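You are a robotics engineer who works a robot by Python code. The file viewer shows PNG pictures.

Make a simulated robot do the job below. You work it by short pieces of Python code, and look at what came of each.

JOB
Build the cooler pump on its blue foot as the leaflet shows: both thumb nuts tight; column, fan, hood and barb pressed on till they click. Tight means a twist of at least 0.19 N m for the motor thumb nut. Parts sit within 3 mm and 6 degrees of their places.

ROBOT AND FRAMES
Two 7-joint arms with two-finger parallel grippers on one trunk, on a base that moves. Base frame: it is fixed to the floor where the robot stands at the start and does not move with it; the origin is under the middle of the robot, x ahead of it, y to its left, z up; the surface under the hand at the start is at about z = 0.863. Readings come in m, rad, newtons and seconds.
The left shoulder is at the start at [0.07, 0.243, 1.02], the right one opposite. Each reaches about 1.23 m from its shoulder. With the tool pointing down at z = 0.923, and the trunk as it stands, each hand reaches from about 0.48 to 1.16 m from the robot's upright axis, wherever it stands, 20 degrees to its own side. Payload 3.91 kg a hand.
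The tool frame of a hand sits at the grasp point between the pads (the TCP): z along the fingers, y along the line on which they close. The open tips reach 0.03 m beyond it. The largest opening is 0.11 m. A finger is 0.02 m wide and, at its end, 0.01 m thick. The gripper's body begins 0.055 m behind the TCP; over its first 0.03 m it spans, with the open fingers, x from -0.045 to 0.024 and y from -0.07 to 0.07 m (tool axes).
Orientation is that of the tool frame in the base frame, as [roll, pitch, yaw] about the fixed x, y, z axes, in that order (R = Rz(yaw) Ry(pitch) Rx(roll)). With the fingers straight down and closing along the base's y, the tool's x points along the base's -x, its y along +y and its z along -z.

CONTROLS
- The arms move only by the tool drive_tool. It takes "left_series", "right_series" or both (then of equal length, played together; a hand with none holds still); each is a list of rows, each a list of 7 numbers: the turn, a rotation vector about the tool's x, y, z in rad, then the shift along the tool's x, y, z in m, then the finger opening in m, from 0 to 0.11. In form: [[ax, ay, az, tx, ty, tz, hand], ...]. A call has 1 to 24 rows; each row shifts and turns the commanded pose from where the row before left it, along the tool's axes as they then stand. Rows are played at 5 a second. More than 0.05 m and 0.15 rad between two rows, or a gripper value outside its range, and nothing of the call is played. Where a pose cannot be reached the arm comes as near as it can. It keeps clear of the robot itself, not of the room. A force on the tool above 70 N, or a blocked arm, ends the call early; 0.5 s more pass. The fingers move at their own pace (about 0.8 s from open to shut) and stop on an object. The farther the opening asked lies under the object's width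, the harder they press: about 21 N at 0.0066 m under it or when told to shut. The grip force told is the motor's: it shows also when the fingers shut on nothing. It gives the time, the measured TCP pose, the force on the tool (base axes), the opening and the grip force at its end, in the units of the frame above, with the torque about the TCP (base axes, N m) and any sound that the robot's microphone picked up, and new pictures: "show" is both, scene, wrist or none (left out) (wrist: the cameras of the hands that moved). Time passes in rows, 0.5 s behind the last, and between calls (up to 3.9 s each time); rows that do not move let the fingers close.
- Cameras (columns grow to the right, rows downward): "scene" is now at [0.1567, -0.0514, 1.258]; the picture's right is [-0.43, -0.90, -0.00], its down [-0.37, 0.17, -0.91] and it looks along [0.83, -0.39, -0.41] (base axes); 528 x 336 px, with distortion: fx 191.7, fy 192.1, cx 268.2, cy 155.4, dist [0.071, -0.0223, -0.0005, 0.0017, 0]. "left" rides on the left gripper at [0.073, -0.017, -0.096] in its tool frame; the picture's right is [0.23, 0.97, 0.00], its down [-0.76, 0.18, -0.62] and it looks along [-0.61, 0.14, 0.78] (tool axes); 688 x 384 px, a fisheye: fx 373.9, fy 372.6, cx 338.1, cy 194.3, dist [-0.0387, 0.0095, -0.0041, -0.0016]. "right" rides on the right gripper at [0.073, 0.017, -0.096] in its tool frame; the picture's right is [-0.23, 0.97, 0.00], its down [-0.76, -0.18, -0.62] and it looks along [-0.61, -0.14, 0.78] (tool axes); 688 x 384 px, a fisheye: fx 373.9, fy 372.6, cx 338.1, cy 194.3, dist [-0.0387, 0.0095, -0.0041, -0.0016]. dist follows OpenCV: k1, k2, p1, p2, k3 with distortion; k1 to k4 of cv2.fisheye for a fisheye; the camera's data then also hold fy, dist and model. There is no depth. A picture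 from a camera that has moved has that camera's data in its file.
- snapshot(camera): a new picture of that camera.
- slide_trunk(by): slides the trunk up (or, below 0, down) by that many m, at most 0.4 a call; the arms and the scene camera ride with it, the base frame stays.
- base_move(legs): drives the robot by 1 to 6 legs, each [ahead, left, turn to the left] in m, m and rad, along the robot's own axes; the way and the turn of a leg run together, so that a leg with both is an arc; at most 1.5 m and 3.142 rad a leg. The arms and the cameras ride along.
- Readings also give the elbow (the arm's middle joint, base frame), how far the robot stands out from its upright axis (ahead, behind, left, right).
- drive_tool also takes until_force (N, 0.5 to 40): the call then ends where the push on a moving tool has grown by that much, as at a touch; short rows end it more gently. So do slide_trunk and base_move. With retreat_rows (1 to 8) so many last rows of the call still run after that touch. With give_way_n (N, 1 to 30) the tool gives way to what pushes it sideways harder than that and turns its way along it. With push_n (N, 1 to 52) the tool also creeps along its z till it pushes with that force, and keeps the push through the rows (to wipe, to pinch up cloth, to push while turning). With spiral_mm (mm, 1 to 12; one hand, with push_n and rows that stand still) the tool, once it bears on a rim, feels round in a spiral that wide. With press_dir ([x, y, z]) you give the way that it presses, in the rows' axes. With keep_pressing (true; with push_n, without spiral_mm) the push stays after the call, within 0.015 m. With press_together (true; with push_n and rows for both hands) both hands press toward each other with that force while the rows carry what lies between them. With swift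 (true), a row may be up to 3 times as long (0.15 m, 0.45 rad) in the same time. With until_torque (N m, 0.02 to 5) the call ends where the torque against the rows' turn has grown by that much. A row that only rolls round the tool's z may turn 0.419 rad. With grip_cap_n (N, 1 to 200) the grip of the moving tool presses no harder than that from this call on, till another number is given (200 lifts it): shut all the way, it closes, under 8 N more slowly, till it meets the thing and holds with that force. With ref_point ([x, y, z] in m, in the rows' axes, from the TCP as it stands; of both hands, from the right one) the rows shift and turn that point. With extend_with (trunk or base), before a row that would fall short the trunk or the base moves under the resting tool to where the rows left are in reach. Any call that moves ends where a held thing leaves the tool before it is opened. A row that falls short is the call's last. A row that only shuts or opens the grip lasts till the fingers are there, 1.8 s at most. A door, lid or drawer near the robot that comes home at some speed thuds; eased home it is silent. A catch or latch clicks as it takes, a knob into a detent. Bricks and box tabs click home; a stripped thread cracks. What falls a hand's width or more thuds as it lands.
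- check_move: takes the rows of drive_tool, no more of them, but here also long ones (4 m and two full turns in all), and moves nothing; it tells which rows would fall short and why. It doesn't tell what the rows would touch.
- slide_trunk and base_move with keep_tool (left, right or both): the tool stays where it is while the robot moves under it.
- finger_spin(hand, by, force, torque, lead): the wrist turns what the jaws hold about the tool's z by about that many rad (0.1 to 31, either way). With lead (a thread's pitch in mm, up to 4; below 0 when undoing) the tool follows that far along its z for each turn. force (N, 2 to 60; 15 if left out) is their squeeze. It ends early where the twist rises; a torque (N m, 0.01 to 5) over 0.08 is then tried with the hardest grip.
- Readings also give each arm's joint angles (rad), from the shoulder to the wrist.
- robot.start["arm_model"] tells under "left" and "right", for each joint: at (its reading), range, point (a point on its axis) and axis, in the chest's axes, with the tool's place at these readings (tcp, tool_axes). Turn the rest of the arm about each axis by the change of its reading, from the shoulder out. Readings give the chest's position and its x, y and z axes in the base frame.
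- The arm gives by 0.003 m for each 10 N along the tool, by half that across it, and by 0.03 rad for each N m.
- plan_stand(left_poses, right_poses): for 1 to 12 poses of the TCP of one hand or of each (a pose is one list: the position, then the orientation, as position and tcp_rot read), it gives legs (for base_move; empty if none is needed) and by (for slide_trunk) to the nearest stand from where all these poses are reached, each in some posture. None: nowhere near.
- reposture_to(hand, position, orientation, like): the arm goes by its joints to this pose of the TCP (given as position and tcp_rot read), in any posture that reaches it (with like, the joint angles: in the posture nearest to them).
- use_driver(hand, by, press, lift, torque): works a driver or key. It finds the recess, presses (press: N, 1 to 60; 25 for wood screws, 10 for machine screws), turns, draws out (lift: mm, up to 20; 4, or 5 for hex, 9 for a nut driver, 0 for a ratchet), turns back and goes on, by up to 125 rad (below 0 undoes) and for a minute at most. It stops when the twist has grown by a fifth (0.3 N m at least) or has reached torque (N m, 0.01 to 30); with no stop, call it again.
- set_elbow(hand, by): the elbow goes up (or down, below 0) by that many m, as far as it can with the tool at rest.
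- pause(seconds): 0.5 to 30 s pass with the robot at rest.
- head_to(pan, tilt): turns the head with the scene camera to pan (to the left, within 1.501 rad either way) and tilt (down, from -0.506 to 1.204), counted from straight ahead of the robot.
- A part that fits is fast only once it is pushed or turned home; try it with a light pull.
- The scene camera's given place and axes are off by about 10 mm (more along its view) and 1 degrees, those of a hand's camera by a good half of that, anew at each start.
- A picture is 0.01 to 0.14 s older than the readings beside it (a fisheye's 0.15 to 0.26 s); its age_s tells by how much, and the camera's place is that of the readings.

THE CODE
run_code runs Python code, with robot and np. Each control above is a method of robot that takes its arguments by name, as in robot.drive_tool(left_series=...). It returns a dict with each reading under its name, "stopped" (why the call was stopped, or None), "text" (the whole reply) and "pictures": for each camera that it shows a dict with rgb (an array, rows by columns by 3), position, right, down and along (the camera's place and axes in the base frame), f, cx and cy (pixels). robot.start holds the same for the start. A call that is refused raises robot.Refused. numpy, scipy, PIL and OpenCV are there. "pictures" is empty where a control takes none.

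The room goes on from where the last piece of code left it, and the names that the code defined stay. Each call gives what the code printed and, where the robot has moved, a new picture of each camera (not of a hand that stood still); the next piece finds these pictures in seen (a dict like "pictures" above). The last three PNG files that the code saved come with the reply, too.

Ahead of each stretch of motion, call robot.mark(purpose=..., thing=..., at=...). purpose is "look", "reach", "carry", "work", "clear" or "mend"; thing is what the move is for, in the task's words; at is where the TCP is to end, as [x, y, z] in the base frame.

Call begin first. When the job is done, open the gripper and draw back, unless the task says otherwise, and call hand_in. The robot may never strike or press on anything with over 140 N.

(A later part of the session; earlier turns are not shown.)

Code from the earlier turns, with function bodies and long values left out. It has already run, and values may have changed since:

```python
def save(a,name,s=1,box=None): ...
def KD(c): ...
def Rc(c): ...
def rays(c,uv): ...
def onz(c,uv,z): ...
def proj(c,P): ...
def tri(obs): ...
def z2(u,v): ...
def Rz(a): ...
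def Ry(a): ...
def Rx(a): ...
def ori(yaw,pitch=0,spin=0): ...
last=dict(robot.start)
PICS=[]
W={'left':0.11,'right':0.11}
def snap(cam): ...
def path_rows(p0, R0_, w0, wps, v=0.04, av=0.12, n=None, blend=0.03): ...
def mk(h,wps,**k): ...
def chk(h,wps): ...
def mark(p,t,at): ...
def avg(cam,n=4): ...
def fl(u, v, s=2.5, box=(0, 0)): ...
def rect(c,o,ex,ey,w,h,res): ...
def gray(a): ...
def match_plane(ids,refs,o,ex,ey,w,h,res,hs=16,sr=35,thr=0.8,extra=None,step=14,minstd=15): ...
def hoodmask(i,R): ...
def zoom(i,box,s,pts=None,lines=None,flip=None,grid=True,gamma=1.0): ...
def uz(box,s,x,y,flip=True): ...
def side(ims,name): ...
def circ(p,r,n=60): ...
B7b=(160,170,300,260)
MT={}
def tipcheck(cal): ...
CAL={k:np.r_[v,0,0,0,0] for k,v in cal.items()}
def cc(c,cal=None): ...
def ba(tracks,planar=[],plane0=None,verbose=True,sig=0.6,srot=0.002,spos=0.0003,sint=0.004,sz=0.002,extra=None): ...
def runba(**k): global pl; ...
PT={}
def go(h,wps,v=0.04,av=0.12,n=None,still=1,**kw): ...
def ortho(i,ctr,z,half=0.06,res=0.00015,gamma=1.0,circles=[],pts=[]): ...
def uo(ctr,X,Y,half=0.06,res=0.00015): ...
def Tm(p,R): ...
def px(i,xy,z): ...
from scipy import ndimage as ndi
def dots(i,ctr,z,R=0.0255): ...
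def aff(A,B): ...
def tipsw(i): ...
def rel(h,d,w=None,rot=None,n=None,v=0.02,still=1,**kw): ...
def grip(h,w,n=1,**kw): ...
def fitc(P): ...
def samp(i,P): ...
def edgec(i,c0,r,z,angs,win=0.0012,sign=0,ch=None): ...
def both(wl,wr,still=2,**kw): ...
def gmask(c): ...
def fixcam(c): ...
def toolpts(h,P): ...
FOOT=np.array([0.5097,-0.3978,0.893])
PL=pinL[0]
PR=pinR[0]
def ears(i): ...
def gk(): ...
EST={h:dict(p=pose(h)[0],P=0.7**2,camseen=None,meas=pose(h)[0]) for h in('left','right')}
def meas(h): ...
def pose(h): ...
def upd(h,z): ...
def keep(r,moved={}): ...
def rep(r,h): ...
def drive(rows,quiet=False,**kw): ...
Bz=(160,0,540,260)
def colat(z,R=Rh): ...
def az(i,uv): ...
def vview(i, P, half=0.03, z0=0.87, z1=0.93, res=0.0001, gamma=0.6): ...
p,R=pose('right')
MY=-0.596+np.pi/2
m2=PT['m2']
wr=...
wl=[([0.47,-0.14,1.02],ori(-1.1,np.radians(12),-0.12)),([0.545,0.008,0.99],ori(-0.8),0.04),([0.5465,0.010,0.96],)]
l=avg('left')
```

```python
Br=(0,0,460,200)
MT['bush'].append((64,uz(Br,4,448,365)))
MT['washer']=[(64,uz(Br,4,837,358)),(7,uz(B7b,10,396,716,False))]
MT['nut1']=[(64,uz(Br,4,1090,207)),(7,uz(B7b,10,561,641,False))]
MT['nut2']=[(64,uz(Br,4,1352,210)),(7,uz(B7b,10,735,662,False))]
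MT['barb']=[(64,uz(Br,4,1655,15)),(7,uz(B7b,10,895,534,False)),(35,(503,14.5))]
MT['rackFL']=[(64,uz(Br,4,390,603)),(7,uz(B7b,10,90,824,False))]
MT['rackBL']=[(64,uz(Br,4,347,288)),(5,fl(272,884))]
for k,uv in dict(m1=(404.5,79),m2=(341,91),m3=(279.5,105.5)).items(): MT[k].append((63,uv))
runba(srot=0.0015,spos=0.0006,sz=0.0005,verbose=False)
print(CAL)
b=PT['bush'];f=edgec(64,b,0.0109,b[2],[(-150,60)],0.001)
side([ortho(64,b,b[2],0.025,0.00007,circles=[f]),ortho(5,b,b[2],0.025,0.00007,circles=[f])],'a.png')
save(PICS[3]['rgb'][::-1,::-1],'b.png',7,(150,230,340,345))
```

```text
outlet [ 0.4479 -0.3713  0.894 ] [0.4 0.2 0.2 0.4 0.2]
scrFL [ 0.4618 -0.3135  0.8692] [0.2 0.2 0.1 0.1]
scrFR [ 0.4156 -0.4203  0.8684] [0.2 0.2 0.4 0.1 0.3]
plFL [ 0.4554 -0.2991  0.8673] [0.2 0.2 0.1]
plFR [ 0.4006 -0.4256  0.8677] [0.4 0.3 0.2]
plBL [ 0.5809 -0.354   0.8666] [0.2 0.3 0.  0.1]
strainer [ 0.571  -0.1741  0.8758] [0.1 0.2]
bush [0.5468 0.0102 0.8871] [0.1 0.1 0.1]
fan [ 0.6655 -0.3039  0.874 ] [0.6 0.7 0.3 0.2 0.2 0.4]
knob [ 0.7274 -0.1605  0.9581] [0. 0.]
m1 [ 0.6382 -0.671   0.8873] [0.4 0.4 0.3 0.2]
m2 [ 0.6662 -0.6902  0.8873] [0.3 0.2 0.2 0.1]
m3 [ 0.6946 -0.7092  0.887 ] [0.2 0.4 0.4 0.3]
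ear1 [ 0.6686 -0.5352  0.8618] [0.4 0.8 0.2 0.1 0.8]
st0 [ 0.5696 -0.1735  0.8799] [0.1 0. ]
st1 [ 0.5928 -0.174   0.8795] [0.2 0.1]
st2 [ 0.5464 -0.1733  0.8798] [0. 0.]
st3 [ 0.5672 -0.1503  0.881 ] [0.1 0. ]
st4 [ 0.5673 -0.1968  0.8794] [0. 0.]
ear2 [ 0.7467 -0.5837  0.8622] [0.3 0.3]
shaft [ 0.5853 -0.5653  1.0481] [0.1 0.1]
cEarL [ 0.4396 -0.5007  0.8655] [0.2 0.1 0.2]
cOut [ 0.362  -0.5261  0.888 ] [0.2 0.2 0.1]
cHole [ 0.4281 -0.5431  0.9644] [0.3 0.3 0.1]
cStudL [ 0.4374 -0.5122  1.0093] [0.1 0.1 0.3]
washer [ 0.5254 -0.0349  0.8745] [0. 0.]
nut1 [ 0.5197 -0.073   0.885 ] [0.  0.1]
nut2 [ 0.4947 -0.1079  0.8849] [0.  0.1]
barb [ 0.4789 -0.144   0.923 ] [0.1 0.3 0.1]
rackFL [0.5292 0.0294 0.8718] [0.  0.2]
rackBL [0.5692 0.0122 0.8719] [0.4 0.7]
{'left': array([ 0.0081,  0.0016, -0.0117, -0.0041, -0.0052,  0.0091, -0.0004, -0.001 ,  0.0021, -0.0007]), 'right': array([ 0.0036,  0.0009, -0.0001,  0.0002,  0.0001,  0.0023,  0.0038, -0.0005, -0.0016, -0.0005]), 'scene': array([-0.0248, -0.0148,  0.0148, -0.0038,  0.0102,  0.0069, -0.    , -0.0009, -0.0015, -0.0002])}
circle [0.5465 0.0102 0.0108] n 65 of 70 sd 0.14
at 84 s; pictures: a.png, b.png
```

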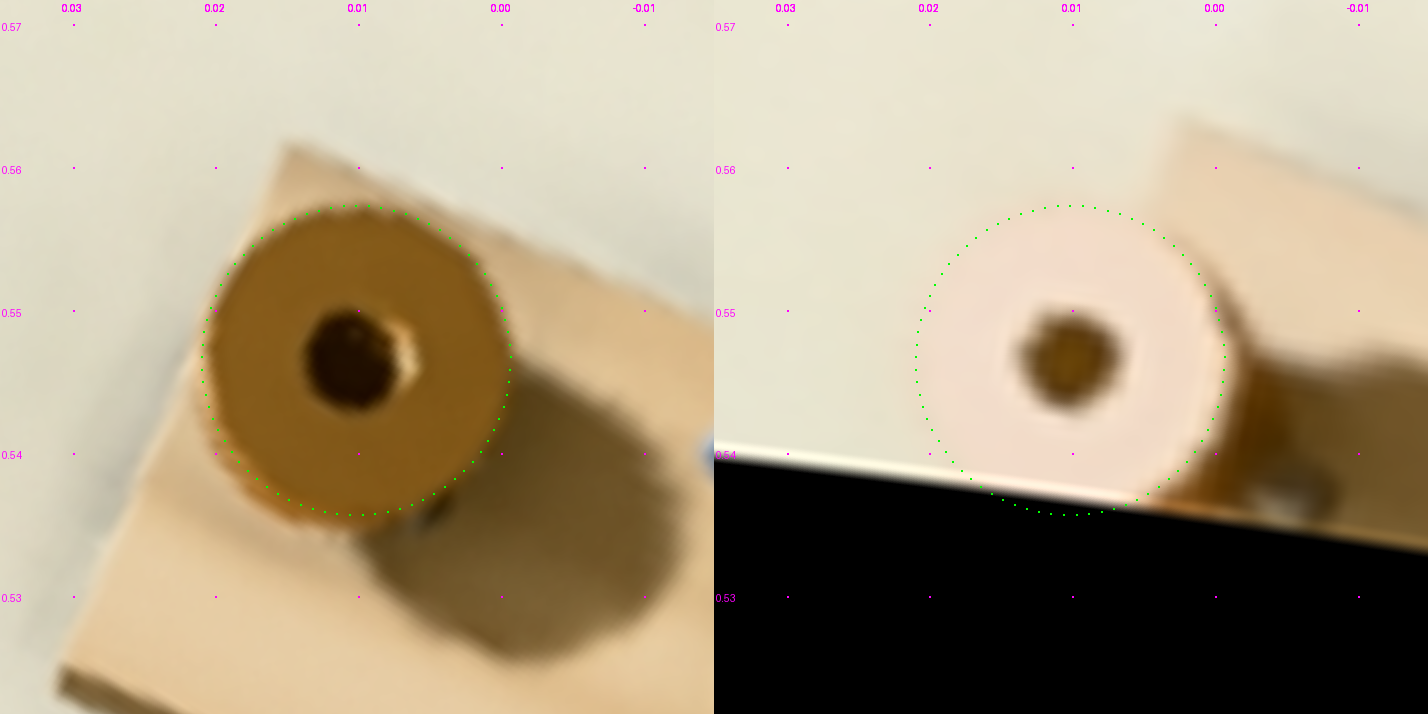

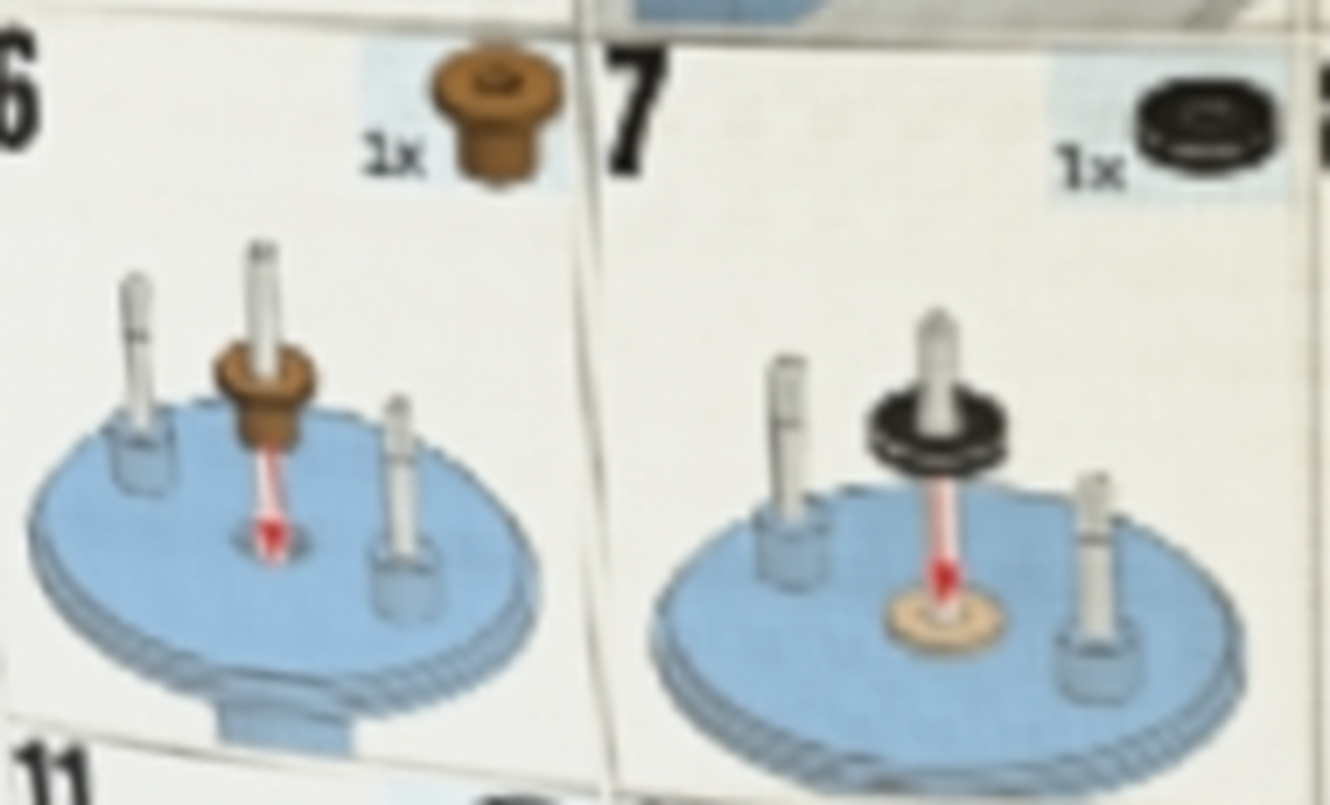

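```python
r=go('left',[([0.5466,0.0102,0.9135],ori(-0.8),0.032)],v=0.02,still=2)
l=avg('left');i=l['id']
f=edgec(i,b,0.0108,b[2],[(-130,40)],0.0015);print((np.r_[f[:2],b[2]]-l['tp'])@l['tR'])
side([ortho(i,b,b[2],0.028,0.00007,circles=[f]),zoom(i,(270,100,430,220),6,pts=tipsw(i))],'a.png')
```

```text
t 85.5 stop: None 
  left [0.5471 0.0109 0.9132] est [0.5469 0.0106 0.9133] [ 3.138 -0.006  2.341] F [-0.1, -0.5, 0.1] T [0.01, -0.01, -0.01] w 0.0322 g 0.0
    left_mean force: [0.21, 0.17, -0.08]
    left joints allow a turn about the tool's z of: [0.698, -5.411]
left pic 66
circle [0.5463 0.0105 0.0116] n 56 of 57 sd 0.4
[ 0.0003 -0.0009  0.0261]
at 86 s; pictures: scene, left, a.png
```

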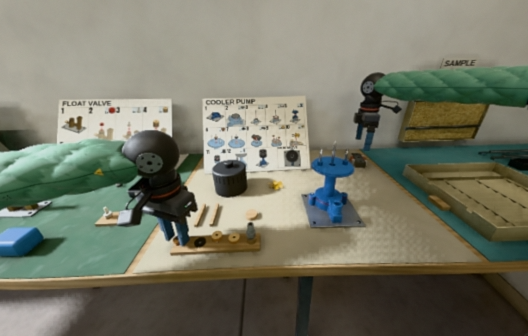

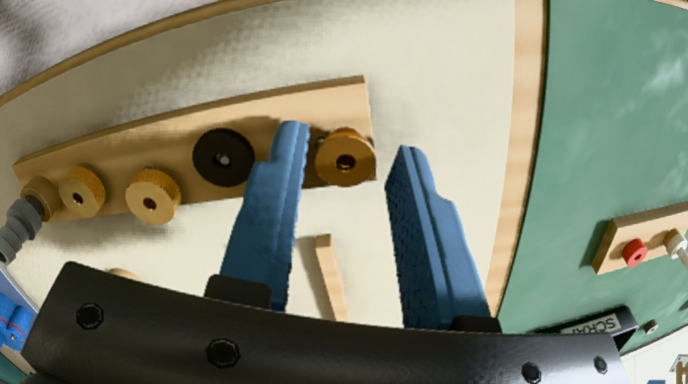

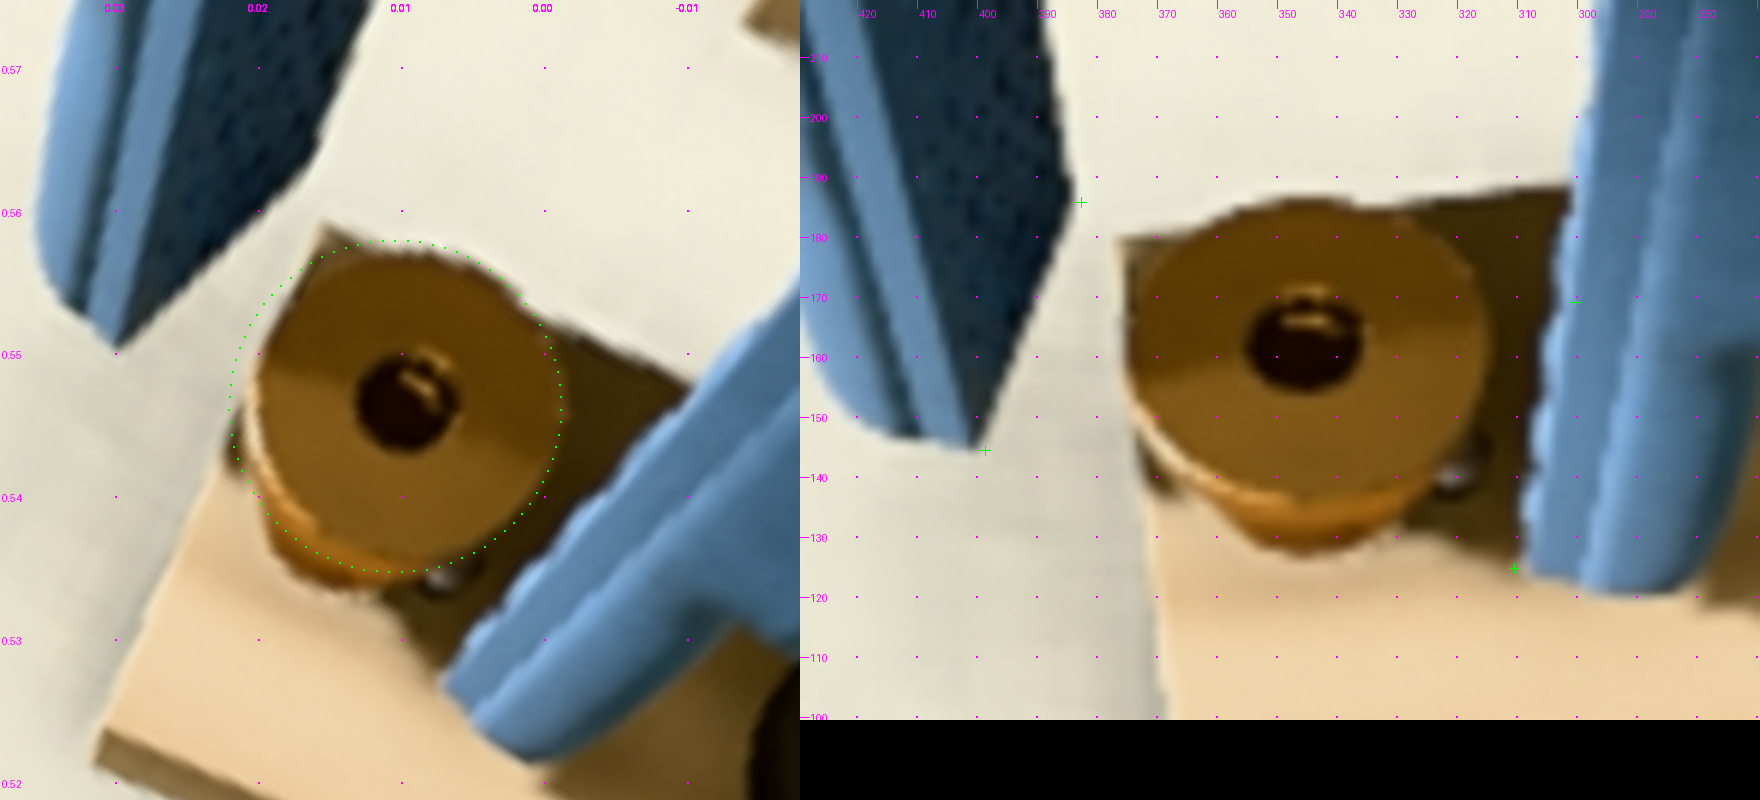

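```python
p,R=pose('left')
rows=mk('left',[(p+[-0.0005,-0.0007,0],None,0.028)],n=1)+[[0,0,0,0,0,0,0.008]]*2
r=drive({'left':rows},grip_cap_n=14)
l=avg('left');iB=l['id'];BZ=l['tp'][2]-0.887;print(BZ)
ZP=1.026-0.0273
f=edgec(62,FOOT,0.007,ZP,[(60,120),(200,270)],0.0015);print(ZP)
side([zoom(iB,(290,110,410,210),7,gamma=0.7),ortho(62,FOOT,ZP,0.02,0.00006,gamma=0.5,circles=[f])],'a.png')
```

```text
t 86.7 stop: None 
  left [0.5462 0.0097 0.9123] est [0.5465 0.0099 0.9129] [-3.14  0.    2.34] F [0.4, 0.4, 1.1] T [-0.01, -0.02, -0.02] w 0.0212 g 11.7
    left_mean force: [0.07, 0.07, 0.61]
    left joints allow a turn about the tool's z of: [0.698, -5.411]
left pic 67
0.026112345870306863
circle [ 0.5088 -0.3978  0.0072] n 44 of 44 sd 0.24
0.9987
at 87 s; pictures: scene, left, a.png
```

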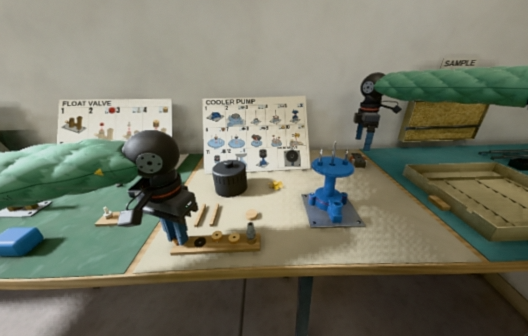

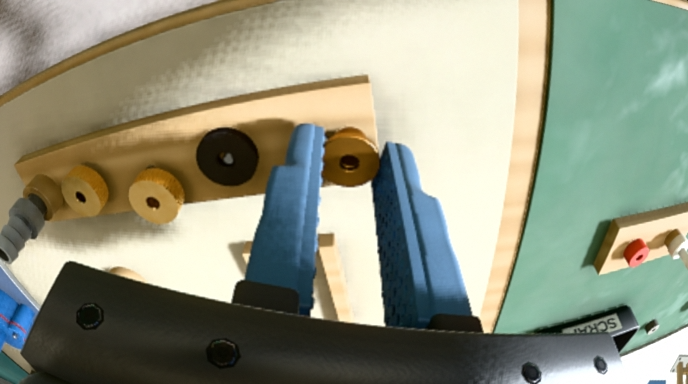

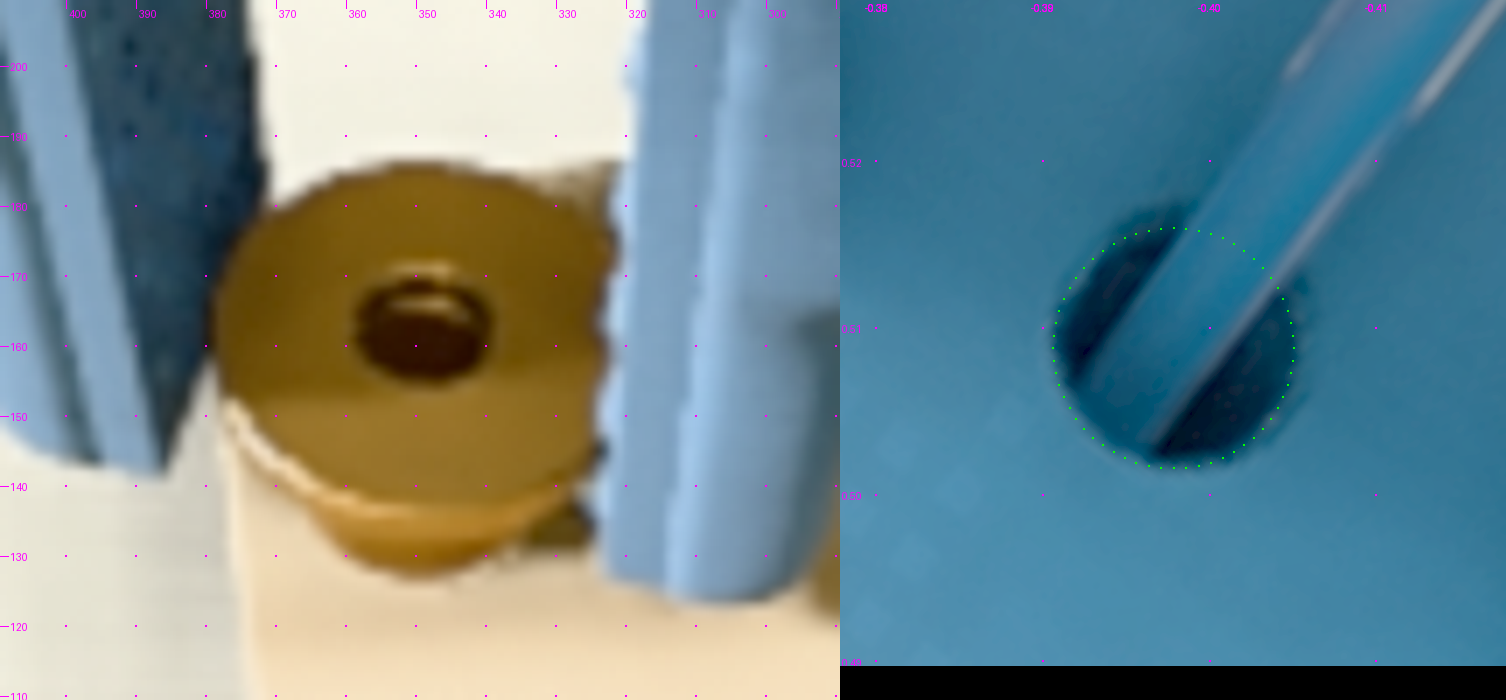

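```python
p,R=pose('left');LY=-1.2;AX=np.array([0.5095,-0.3978,0.998])
wp=[(p+[0,0,0.03],),(p+[-0.003,-0.03,0.09],),([0.515,-0.31,1.14],ori(LY+0.05)),([AX[0],AX[1]+0.015,1.145],ori(LY)),([AX[0],AX[1],1.137],)]
chk('left',wp)
mark('carry','bush',[AX[0],AX[1],1.028])
r=go('left',wp,v=0.038,still=2);print(last['left_elbow'],last['left_joint angles'])
l=avg('left');i=l['id']
SH=np.array([[AX[0],AX[1],z] for z in np.linspace(0.998,1.063,14)])
zoom(i,(250,10,450,200),6,gamma=0.7,lines=[SH,circ(AX,0.007,20)]).save('a.png')
```

```text
every row is in reach
t 90.5 stop: None 
  left [ 0.511  -0.4013  1.1364] est [ 0.5105 -0.4002  1.1366] [3.141 0.    1.945] F [-0.9, -0.1, 0.5] T [0.01, 0.0, 0.01] w 0.0212 g 11.4
    left_mean force: [0.43, -0.15, -0.38]
    left joints allow a turn about the tool's z of: [0.349, -4.189]
[0.5511, 0.0967, 1.2278] [1.96, -0.209, -1.33, 1.454, -1.213, 1.754, -2.595]
left pic 68
at 91 s; pictures: scene, left, a.png
```

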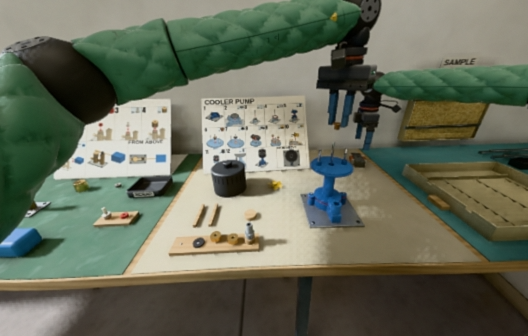

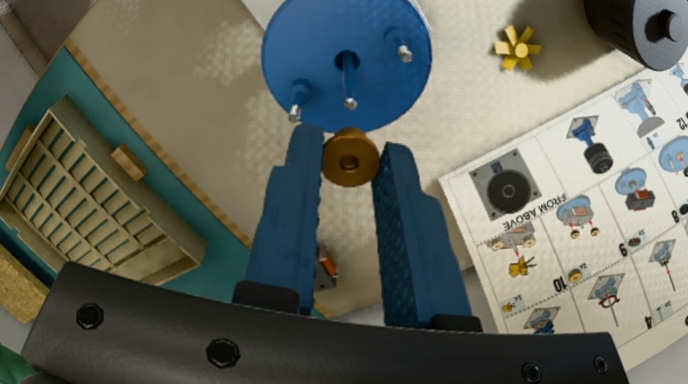

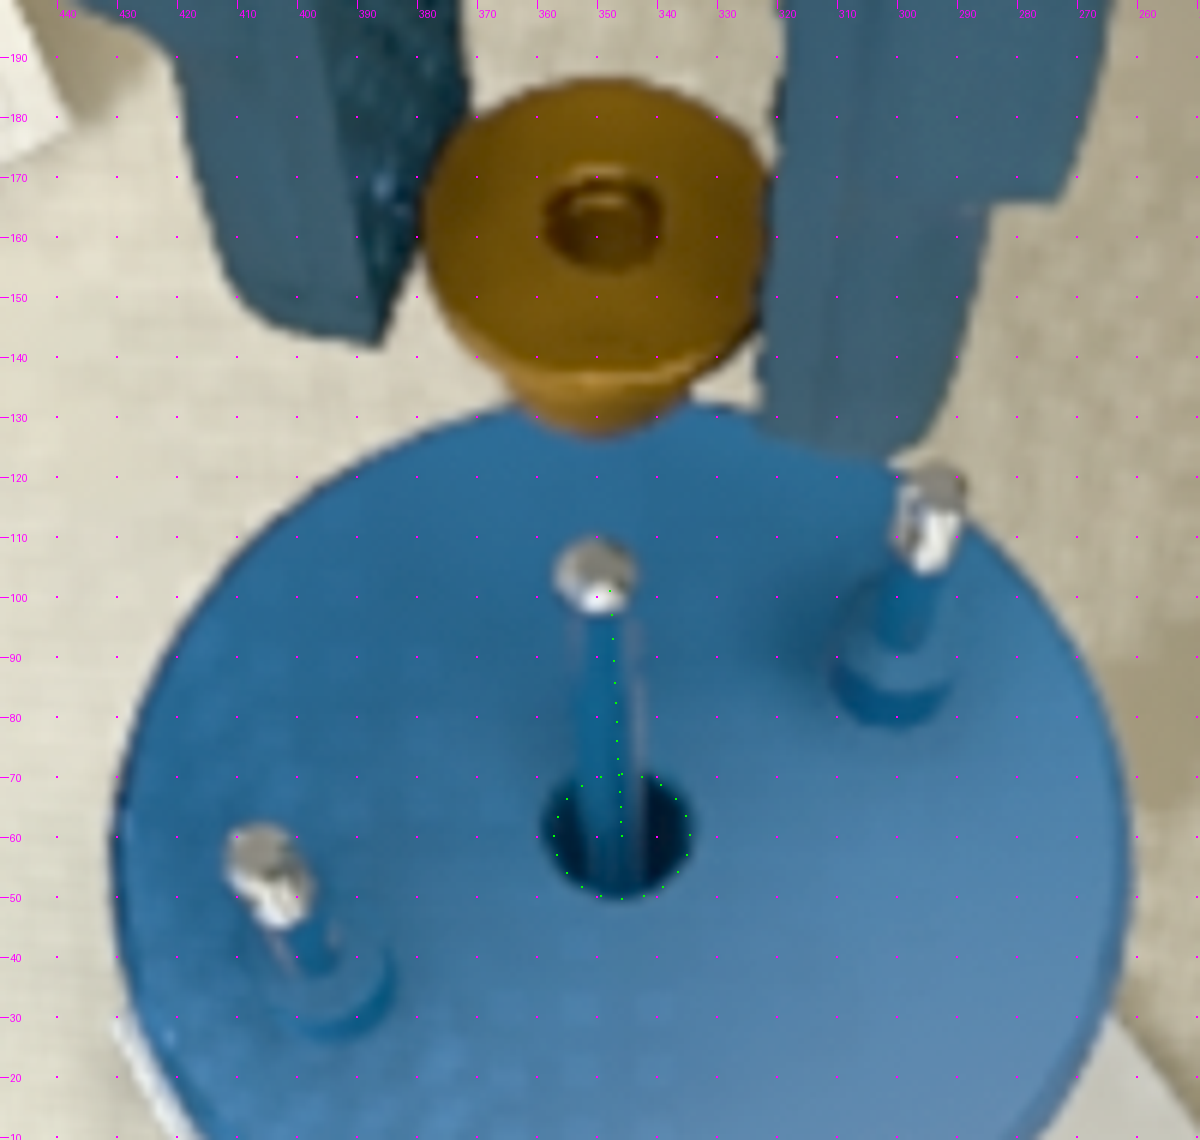

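```python
Bt=(250,10,450,200)
ST,e=tri([(cc(68),uz(Bt,6,599,561)),(cc(56),uz((300,110,380,280),6,250,80))]);print(ST,e)
print(tri([(cc(68),uz(Bt,6,599,561)),(cc(47),(685,210))]),tri([(cc(68),uz(Bt,6,599,561)),(cc(34),(367.5,216))]))
print(tri([(cc(19),uz((240,0,440,280),4,368,143)),(cc(1),(544,87))]))
SL,e=tri([(cc(68),uz(Bt,6,258,849)),(cc(62),uz(Bz,4,324,194)+np.array([-1,3]))]);print(SL,e)
SR,e=tri([(cc(68),uz(Bt,6,938,483)),(cc(62),uz(Bz,4,1233,41)+np.array([-1,2]))]);print(SR,e)
c=PICS[68]
for z in(1.064,1.066,1.068): print(z,(onz(cc(68),uz(Bt,6,599,561),z)-c['tp'])@c['tR'])
zb=c['tp'][2]-0.0261
f=edgec(68,c['tp'],0.0107,zb,[(-110,30)],0.001);print((np.r_[f[:2],zb]-c['tp'])@c['tR'])
print((onz(cc(68),uz(Bt,6,603,219),zb)-c['tp'])@c['tR'])
edgec(68,AX,0.052,0.998,[(-90,10)],0.001)
```

```text
[ 0.5111 -0.3985  1.0655] [array([ 0., -0.]), array([-0.,  0.])]
(array([ 0.5111, -0.3986,  1.065 ]), [array([-0.1, -0.3]), array([-0.1,  0.3])]) (array([ 0.5099, -0.3969,  1.068 ]), [array([ 0.1, -1.5]), array([1.1, 0.7])])
(array([ 0.5865, -0.5647,  1.0488]), [array([-1.6, -2.1]), array([0.7, 0.9])])
[ 0.5243 -0.3677  1.0432] [array([-0.1,  0.1]), array([ 0.3, -0.2])]
[ 0.4968 -0.4302  1.0434] [array([-0.9,  0.2]), array([1.5, 0.1])]
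1.064 [0.001  0.0011 0.0731]
1.066 [0.0018 0.0009 0.0711]
1.068 [0.0027 0.0006 0.0691]
circle [ 0.5112 -0.4005  0.0107] n 44 of 47 sd 0.14
[-0.0004  0.0004  0.0261]
[-0.0004  0.0002  0.0261]
circle [ 0.5114 -0.3984  0.0509] n 30 of 34 sd 0.31
at 91 s; pictures: none, as the robot has not moved
```

```python
def trow(h,x=0,y=0,z=0,n=1,w=None): return [[0,0,0,x/n,y/n,z/n,W[h] if w is None else w]]*n
drive({'left':trow('left',0.0020,0.0006,0.023,2)})
r=drive({'left':trow('left',0,0,0.021,8)},until_force=3)
l=avg('left');i=l['id']
zoom(i,(250,30,450,220),5,gamma=0.7).save('a.png')
```

```text
t 91.4 stop: None 
  left [ 0.5101 -0.3969  1.1124] est [ 0.5103 -0.3976  1.1133] [-3.14   0.     1.945] F [0.6, -0.6, 0.3] T [-0.02, -0.01, -0.02] w 0.0212 g 12.5
    left joints allow a turn about the tool's z of: [0.349, -4.363]
t 93.3 stop: None 
  left [ 0.5101 -0.3968  1.0924] est [ 0.5102 -0.3972  1.0923] [3.141 0.    1.945] F [0.7, -0.6, -0.6] T [0.0, -0.02, 0.01] w 0.0212 g 11.3
    left joints allow a turn about the tool's z of: [0.349, -4.363]
left pic 69
at 93 s; pictures: scene, left, a.png
```

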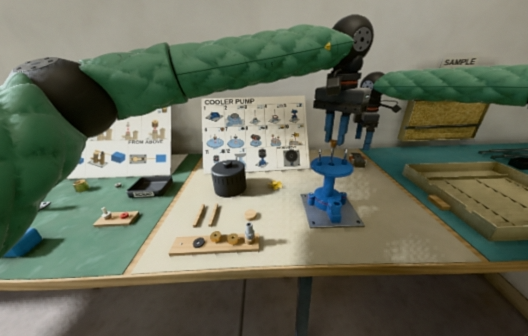

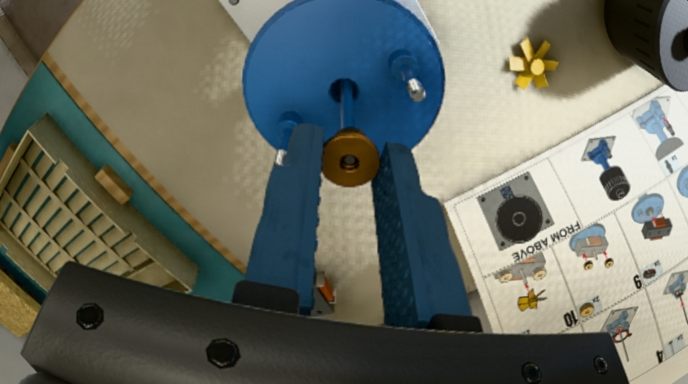

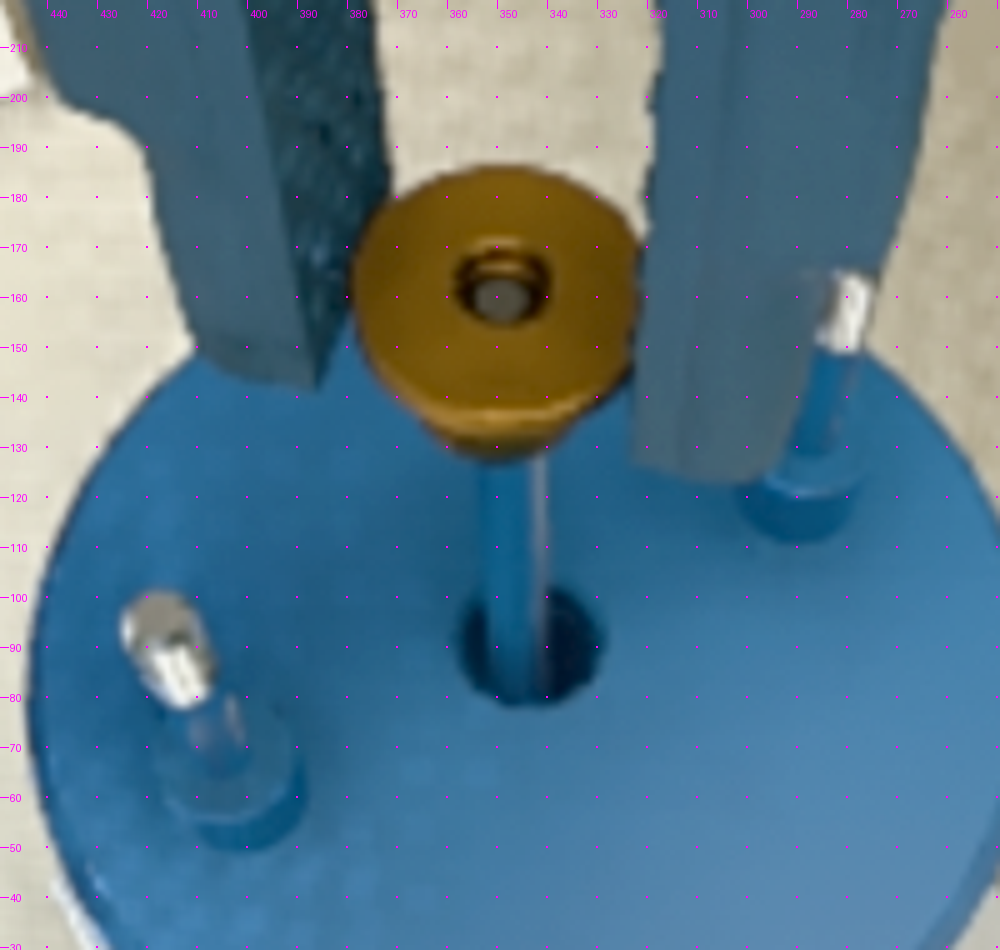

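```python
c=PICS[69];f=edgec(69,AX,0.0073,0.9975,[(-20,100),(170,270)],0.0015)
h=(np.r_[f[:2],0.9975]-c['tp'])@c['tR'];print(h)
f=edgec(69,AX,0.055,0.9935,[(40,90),(170,205)],0.002);print((np.r_[f[:2],0.9935]-c['tp'])@c['tR'])
dx,dy=h[0]+0.0004,h[1]-0.0003;print(dx,dy)
assert np.hypot(dx,dy)<0.0025
r=drive({'left':trow('left',dx,dy,0.048,10)+trow('left',0,0,0.02,8)},until_force=5)
l=avg('left');i=l['id']
zoom(i,(250,90,450,320),4.5,gamma=0.7).save('a.png')
```

```text
circle [ 0.5092 -0.3975  0.0073] n 61 of 74 sd 0.22
[-0.0002 -0.0013  0.0947]
circle [ 0.5098 -0.3983  0.0543] n 26 of 29 sd 0.09
[-0.0012 -0.0011  0.0987]
0.0001734723680038079 -0.0015757017935699607
t 96.7 stop: stopped in row 14 (left hand): the force on the tool changed by as much as was asked; the commanded pose now lies on the row's line, as far along as the tool got 
  left [ 0.5083 -0.3978  1.0376] est [ 0.5083 -0.3978  1.0379] [3.141 0.    1.945] F [0.1, 0.5, -0.2] T [-0.01, -0.02, -0.02] w 0.0212 g 11.7
    left joints allow a turn about the tool's z of: [0.349, -4.712]
left pic 70
at 97 s; pictures: scene, left, a.png
```

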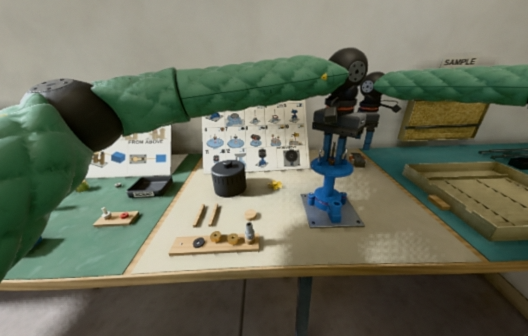

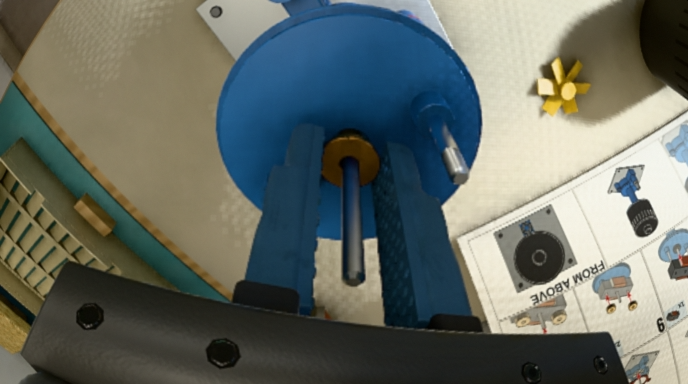

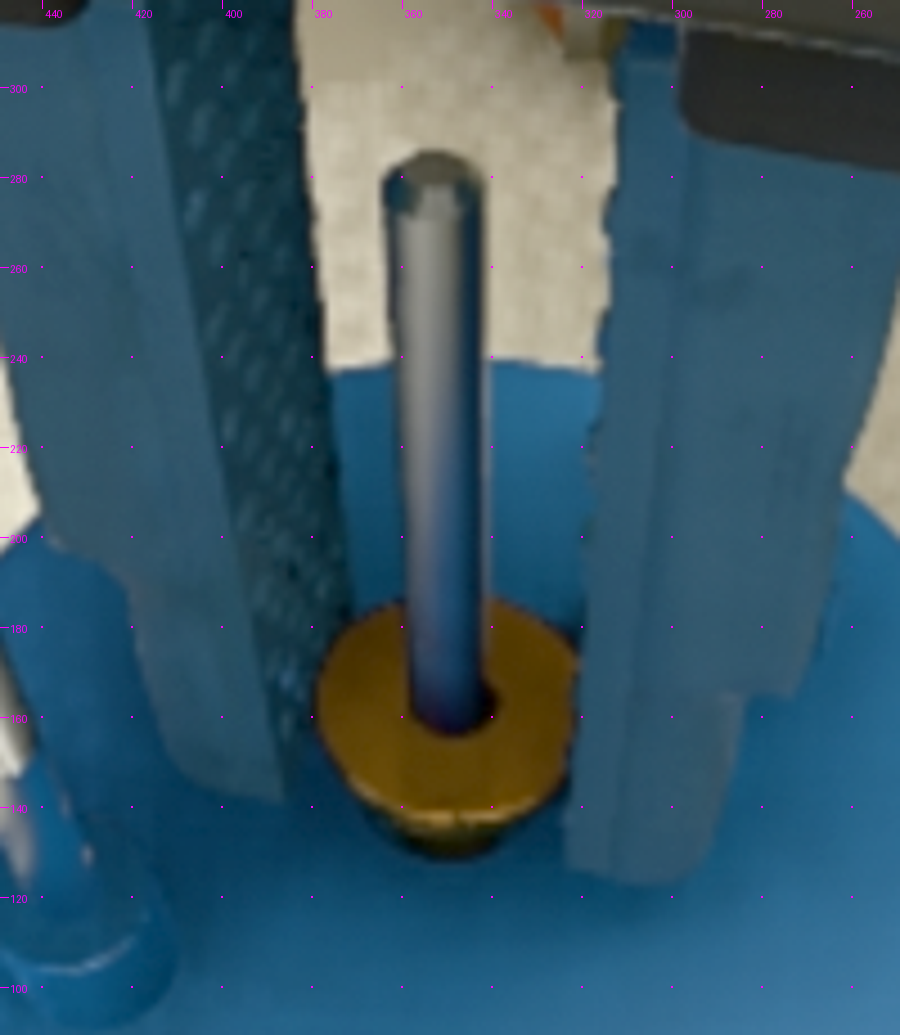

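```python
def edgepts(i,c0,r,z,angs,win=0.0012,sign=0,ch=None):
    a=np.radians(np.concatenate([np.arange(s,e,2.) for s,e in angs]));rr=np.linspace(r-win,r+win,61)
    P=np.stack([c0[0]+np.outer(np.cos(a),rr),c0[1]+np.outer(np.sin(a),rr),np.full((len(a),61),z)],-1)
    v=ndi.gaussian_filter1d(samp(i,P),2,axis=1,order=1,mode='nearest')
    g=np.linalg.norm(v,axis=2) if sign==0 else sign*(v@np.array(ch if ch is not None else [1,1,1.]))
    j=g.argmax(1);return P[np.arange(len(a)),j][(j>0)&(j<60)]
c=PICS[70]
f=edgec(70,AX,0.055,0.9935,[(20,200)],0.002,sign=1,ch=[1,0,-1]);print((np.r_[f[:2],0.9935]-c['tp'])@c['tR'])
zb=c['tp'][2]-0.0261
f1=edgec(70,c['tp'],0.0107,zb,[(-110,-75),(-25,40)],0.001);print((np.r_[f1[:2],zb]-c['tp'])@c['tR'])
print((onz(cc(70),(353,282),1.0655)-c['tp'])@c['tR'])
side([ortho(70,AX,0.9935,0.065,0.00015,gamma=0.6,circles=[f]),zoom(70,(315,115,385,195),6,gamma=0.5),zoom(69,(315,115,385,195),6,gamma=0.5)],'a.png')
```

```text
circle [ 0.5102 -0.398   0.0547] n 51 of 60 sd 0.16
[-0.0013  0.001   0.0451]
circle [ 0.5097 -0.3978  0.0105] n 30 of 34 sd 0.1
[-0.0009  0.0006  0.0261]
[-0.0011  0.0005 -0.0269]
at 97 s; pictures: a.png
```

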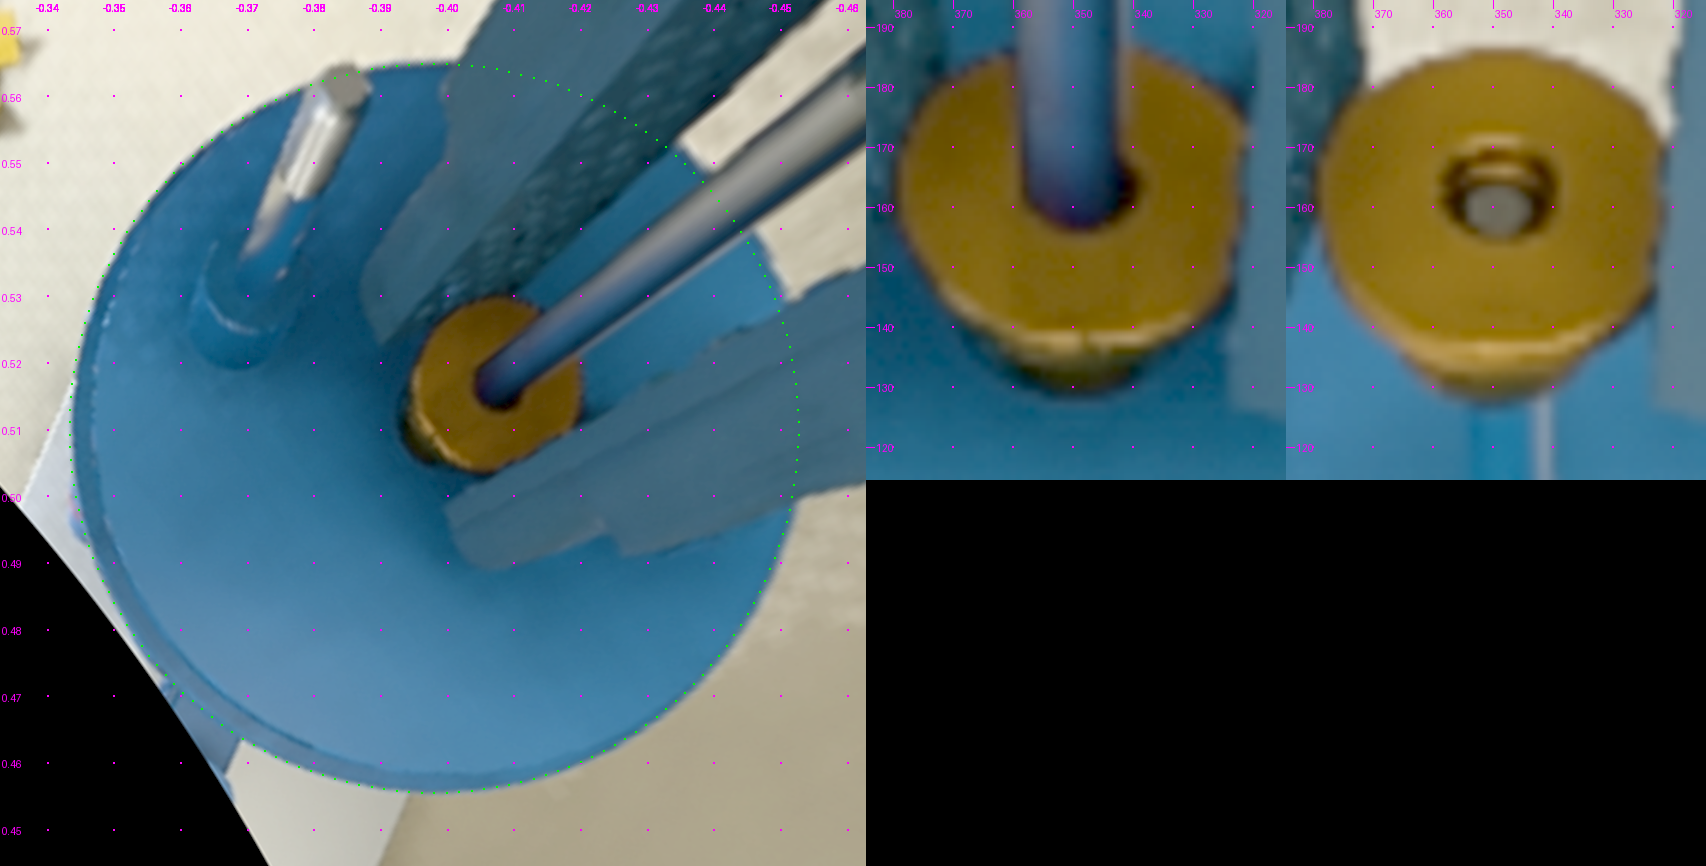

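```python
r=drive({'left':trow('left',-0.0007,0.0007,0,1)+trow('left',0,0,0.014,8)},until_force=5)
l=avg('left');i=l['id']
f=edgec(i,AX,0.055,0.9935,[(20,200)],0.002,sign=1,ch=[1,0,-1]);print((np.r_[f[:2],0.9935]-l['tp'])@l['tR'])
zoom(i,(290,100,410,220),7,gamma=0.6).save('a.png')
```

```text
t 98.8 stop: stopped in row 8 (left hand): the force on the tool changed by as much as was asked; the commanded pose now lies on the row's line, as far along as the tool got 
  left [ 0.5093 -0.3983  1.029 ] est [ 0.5093 -0.3983  1.029 ] [3.141 0.001 1.945] F [1.7, -1.7, -0.6] T [-0.05, -0.03, -0.02] w 0.0212 g 12.2
    left joints allow a turn about the tool's z of: [0.349, -4.712]
left pic 71
circle [ 0.5099 -0.3984  0.0548] n 51 of 60 sd 0.16
[-0.0004  0.0006  0.0364]
at 99 s; pictures: scene, left, a.png
```

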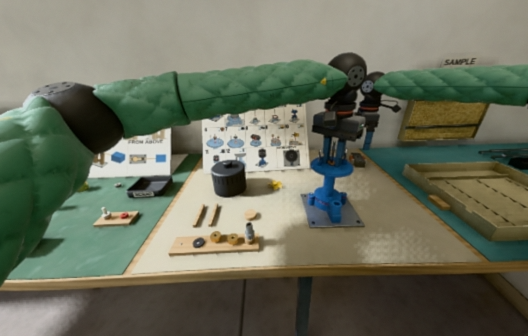

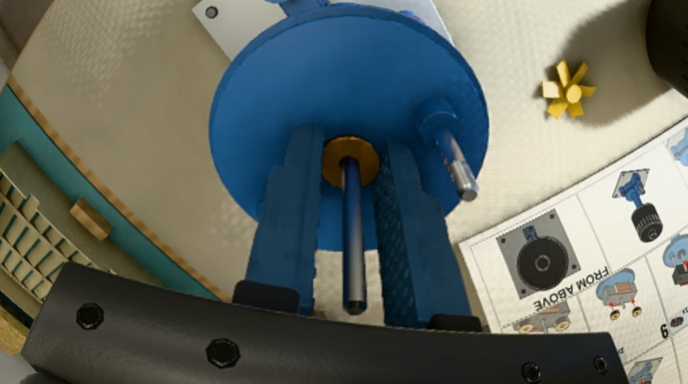

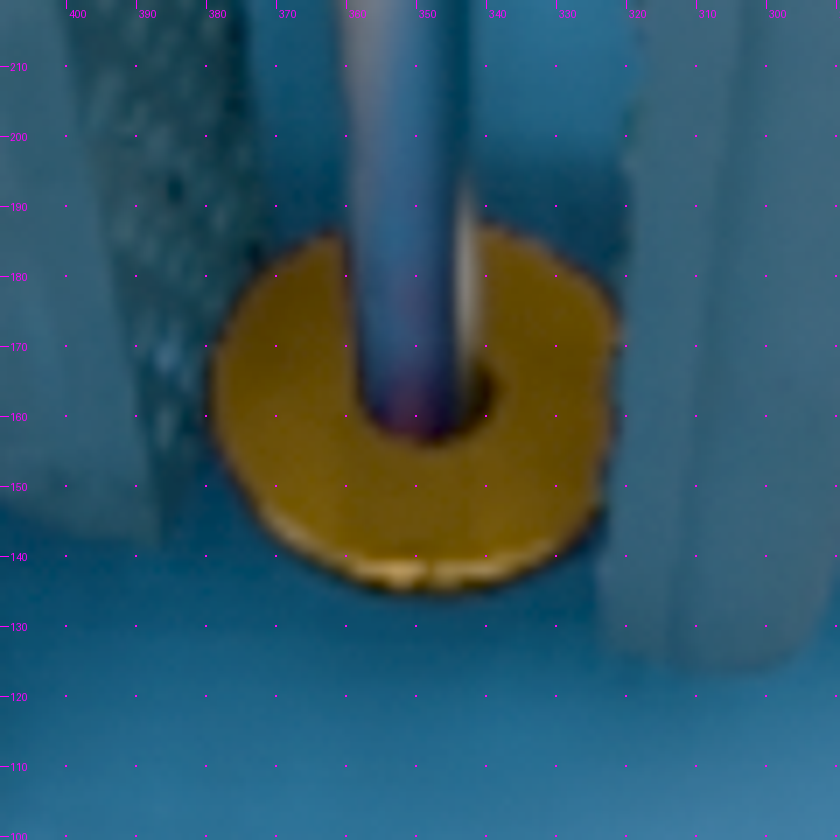

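```python
mark('clear','bush',[AX[0],AX[1],1.11])
grip('left',0.029,3)
l=avg('left');i=l['id']
for z in(1.0,1.001,1.002,1.003): edgec(i,AX,0.0107,z,[(-120,-75),(-25,60)],0.002)
side([zoom(i,(290,100,410,220),7,gamma=0.6),zoom(71,(290,100,410,220),7,gamma=0.6)],'a.png')
```

```text
t 99.8 stop: None 
  left [ 0.5093 -0.3971  1.0283] est [ 0.5093 -0.3977  1.0293] [3.141 0.001 1.945] F [0.9, 0.2, 1.6] T [0.02, -0.03, 0.01] w 0.0291 g 0.0
    left_mean force: [1.02, -0.76, 0.94]
    left joints allow a turn about the tool's z of: [0.349, -4.712]
left pic 72
circle [ 0.5106 -0.3989  0.0109] n 39 of 44 sd 0.07
circle [ 0.5103 -0.3984  0.0108] n 40 of 44 sd 0.09
circle [ 0.5099 -0.3979  0.0106] n 42 of 44 sd 0.07
circle [ 0.5096 -0.3974  0.0105] n 38 of 44 sd 0.07
at 100 s; pictures: scene, left, a.png
```

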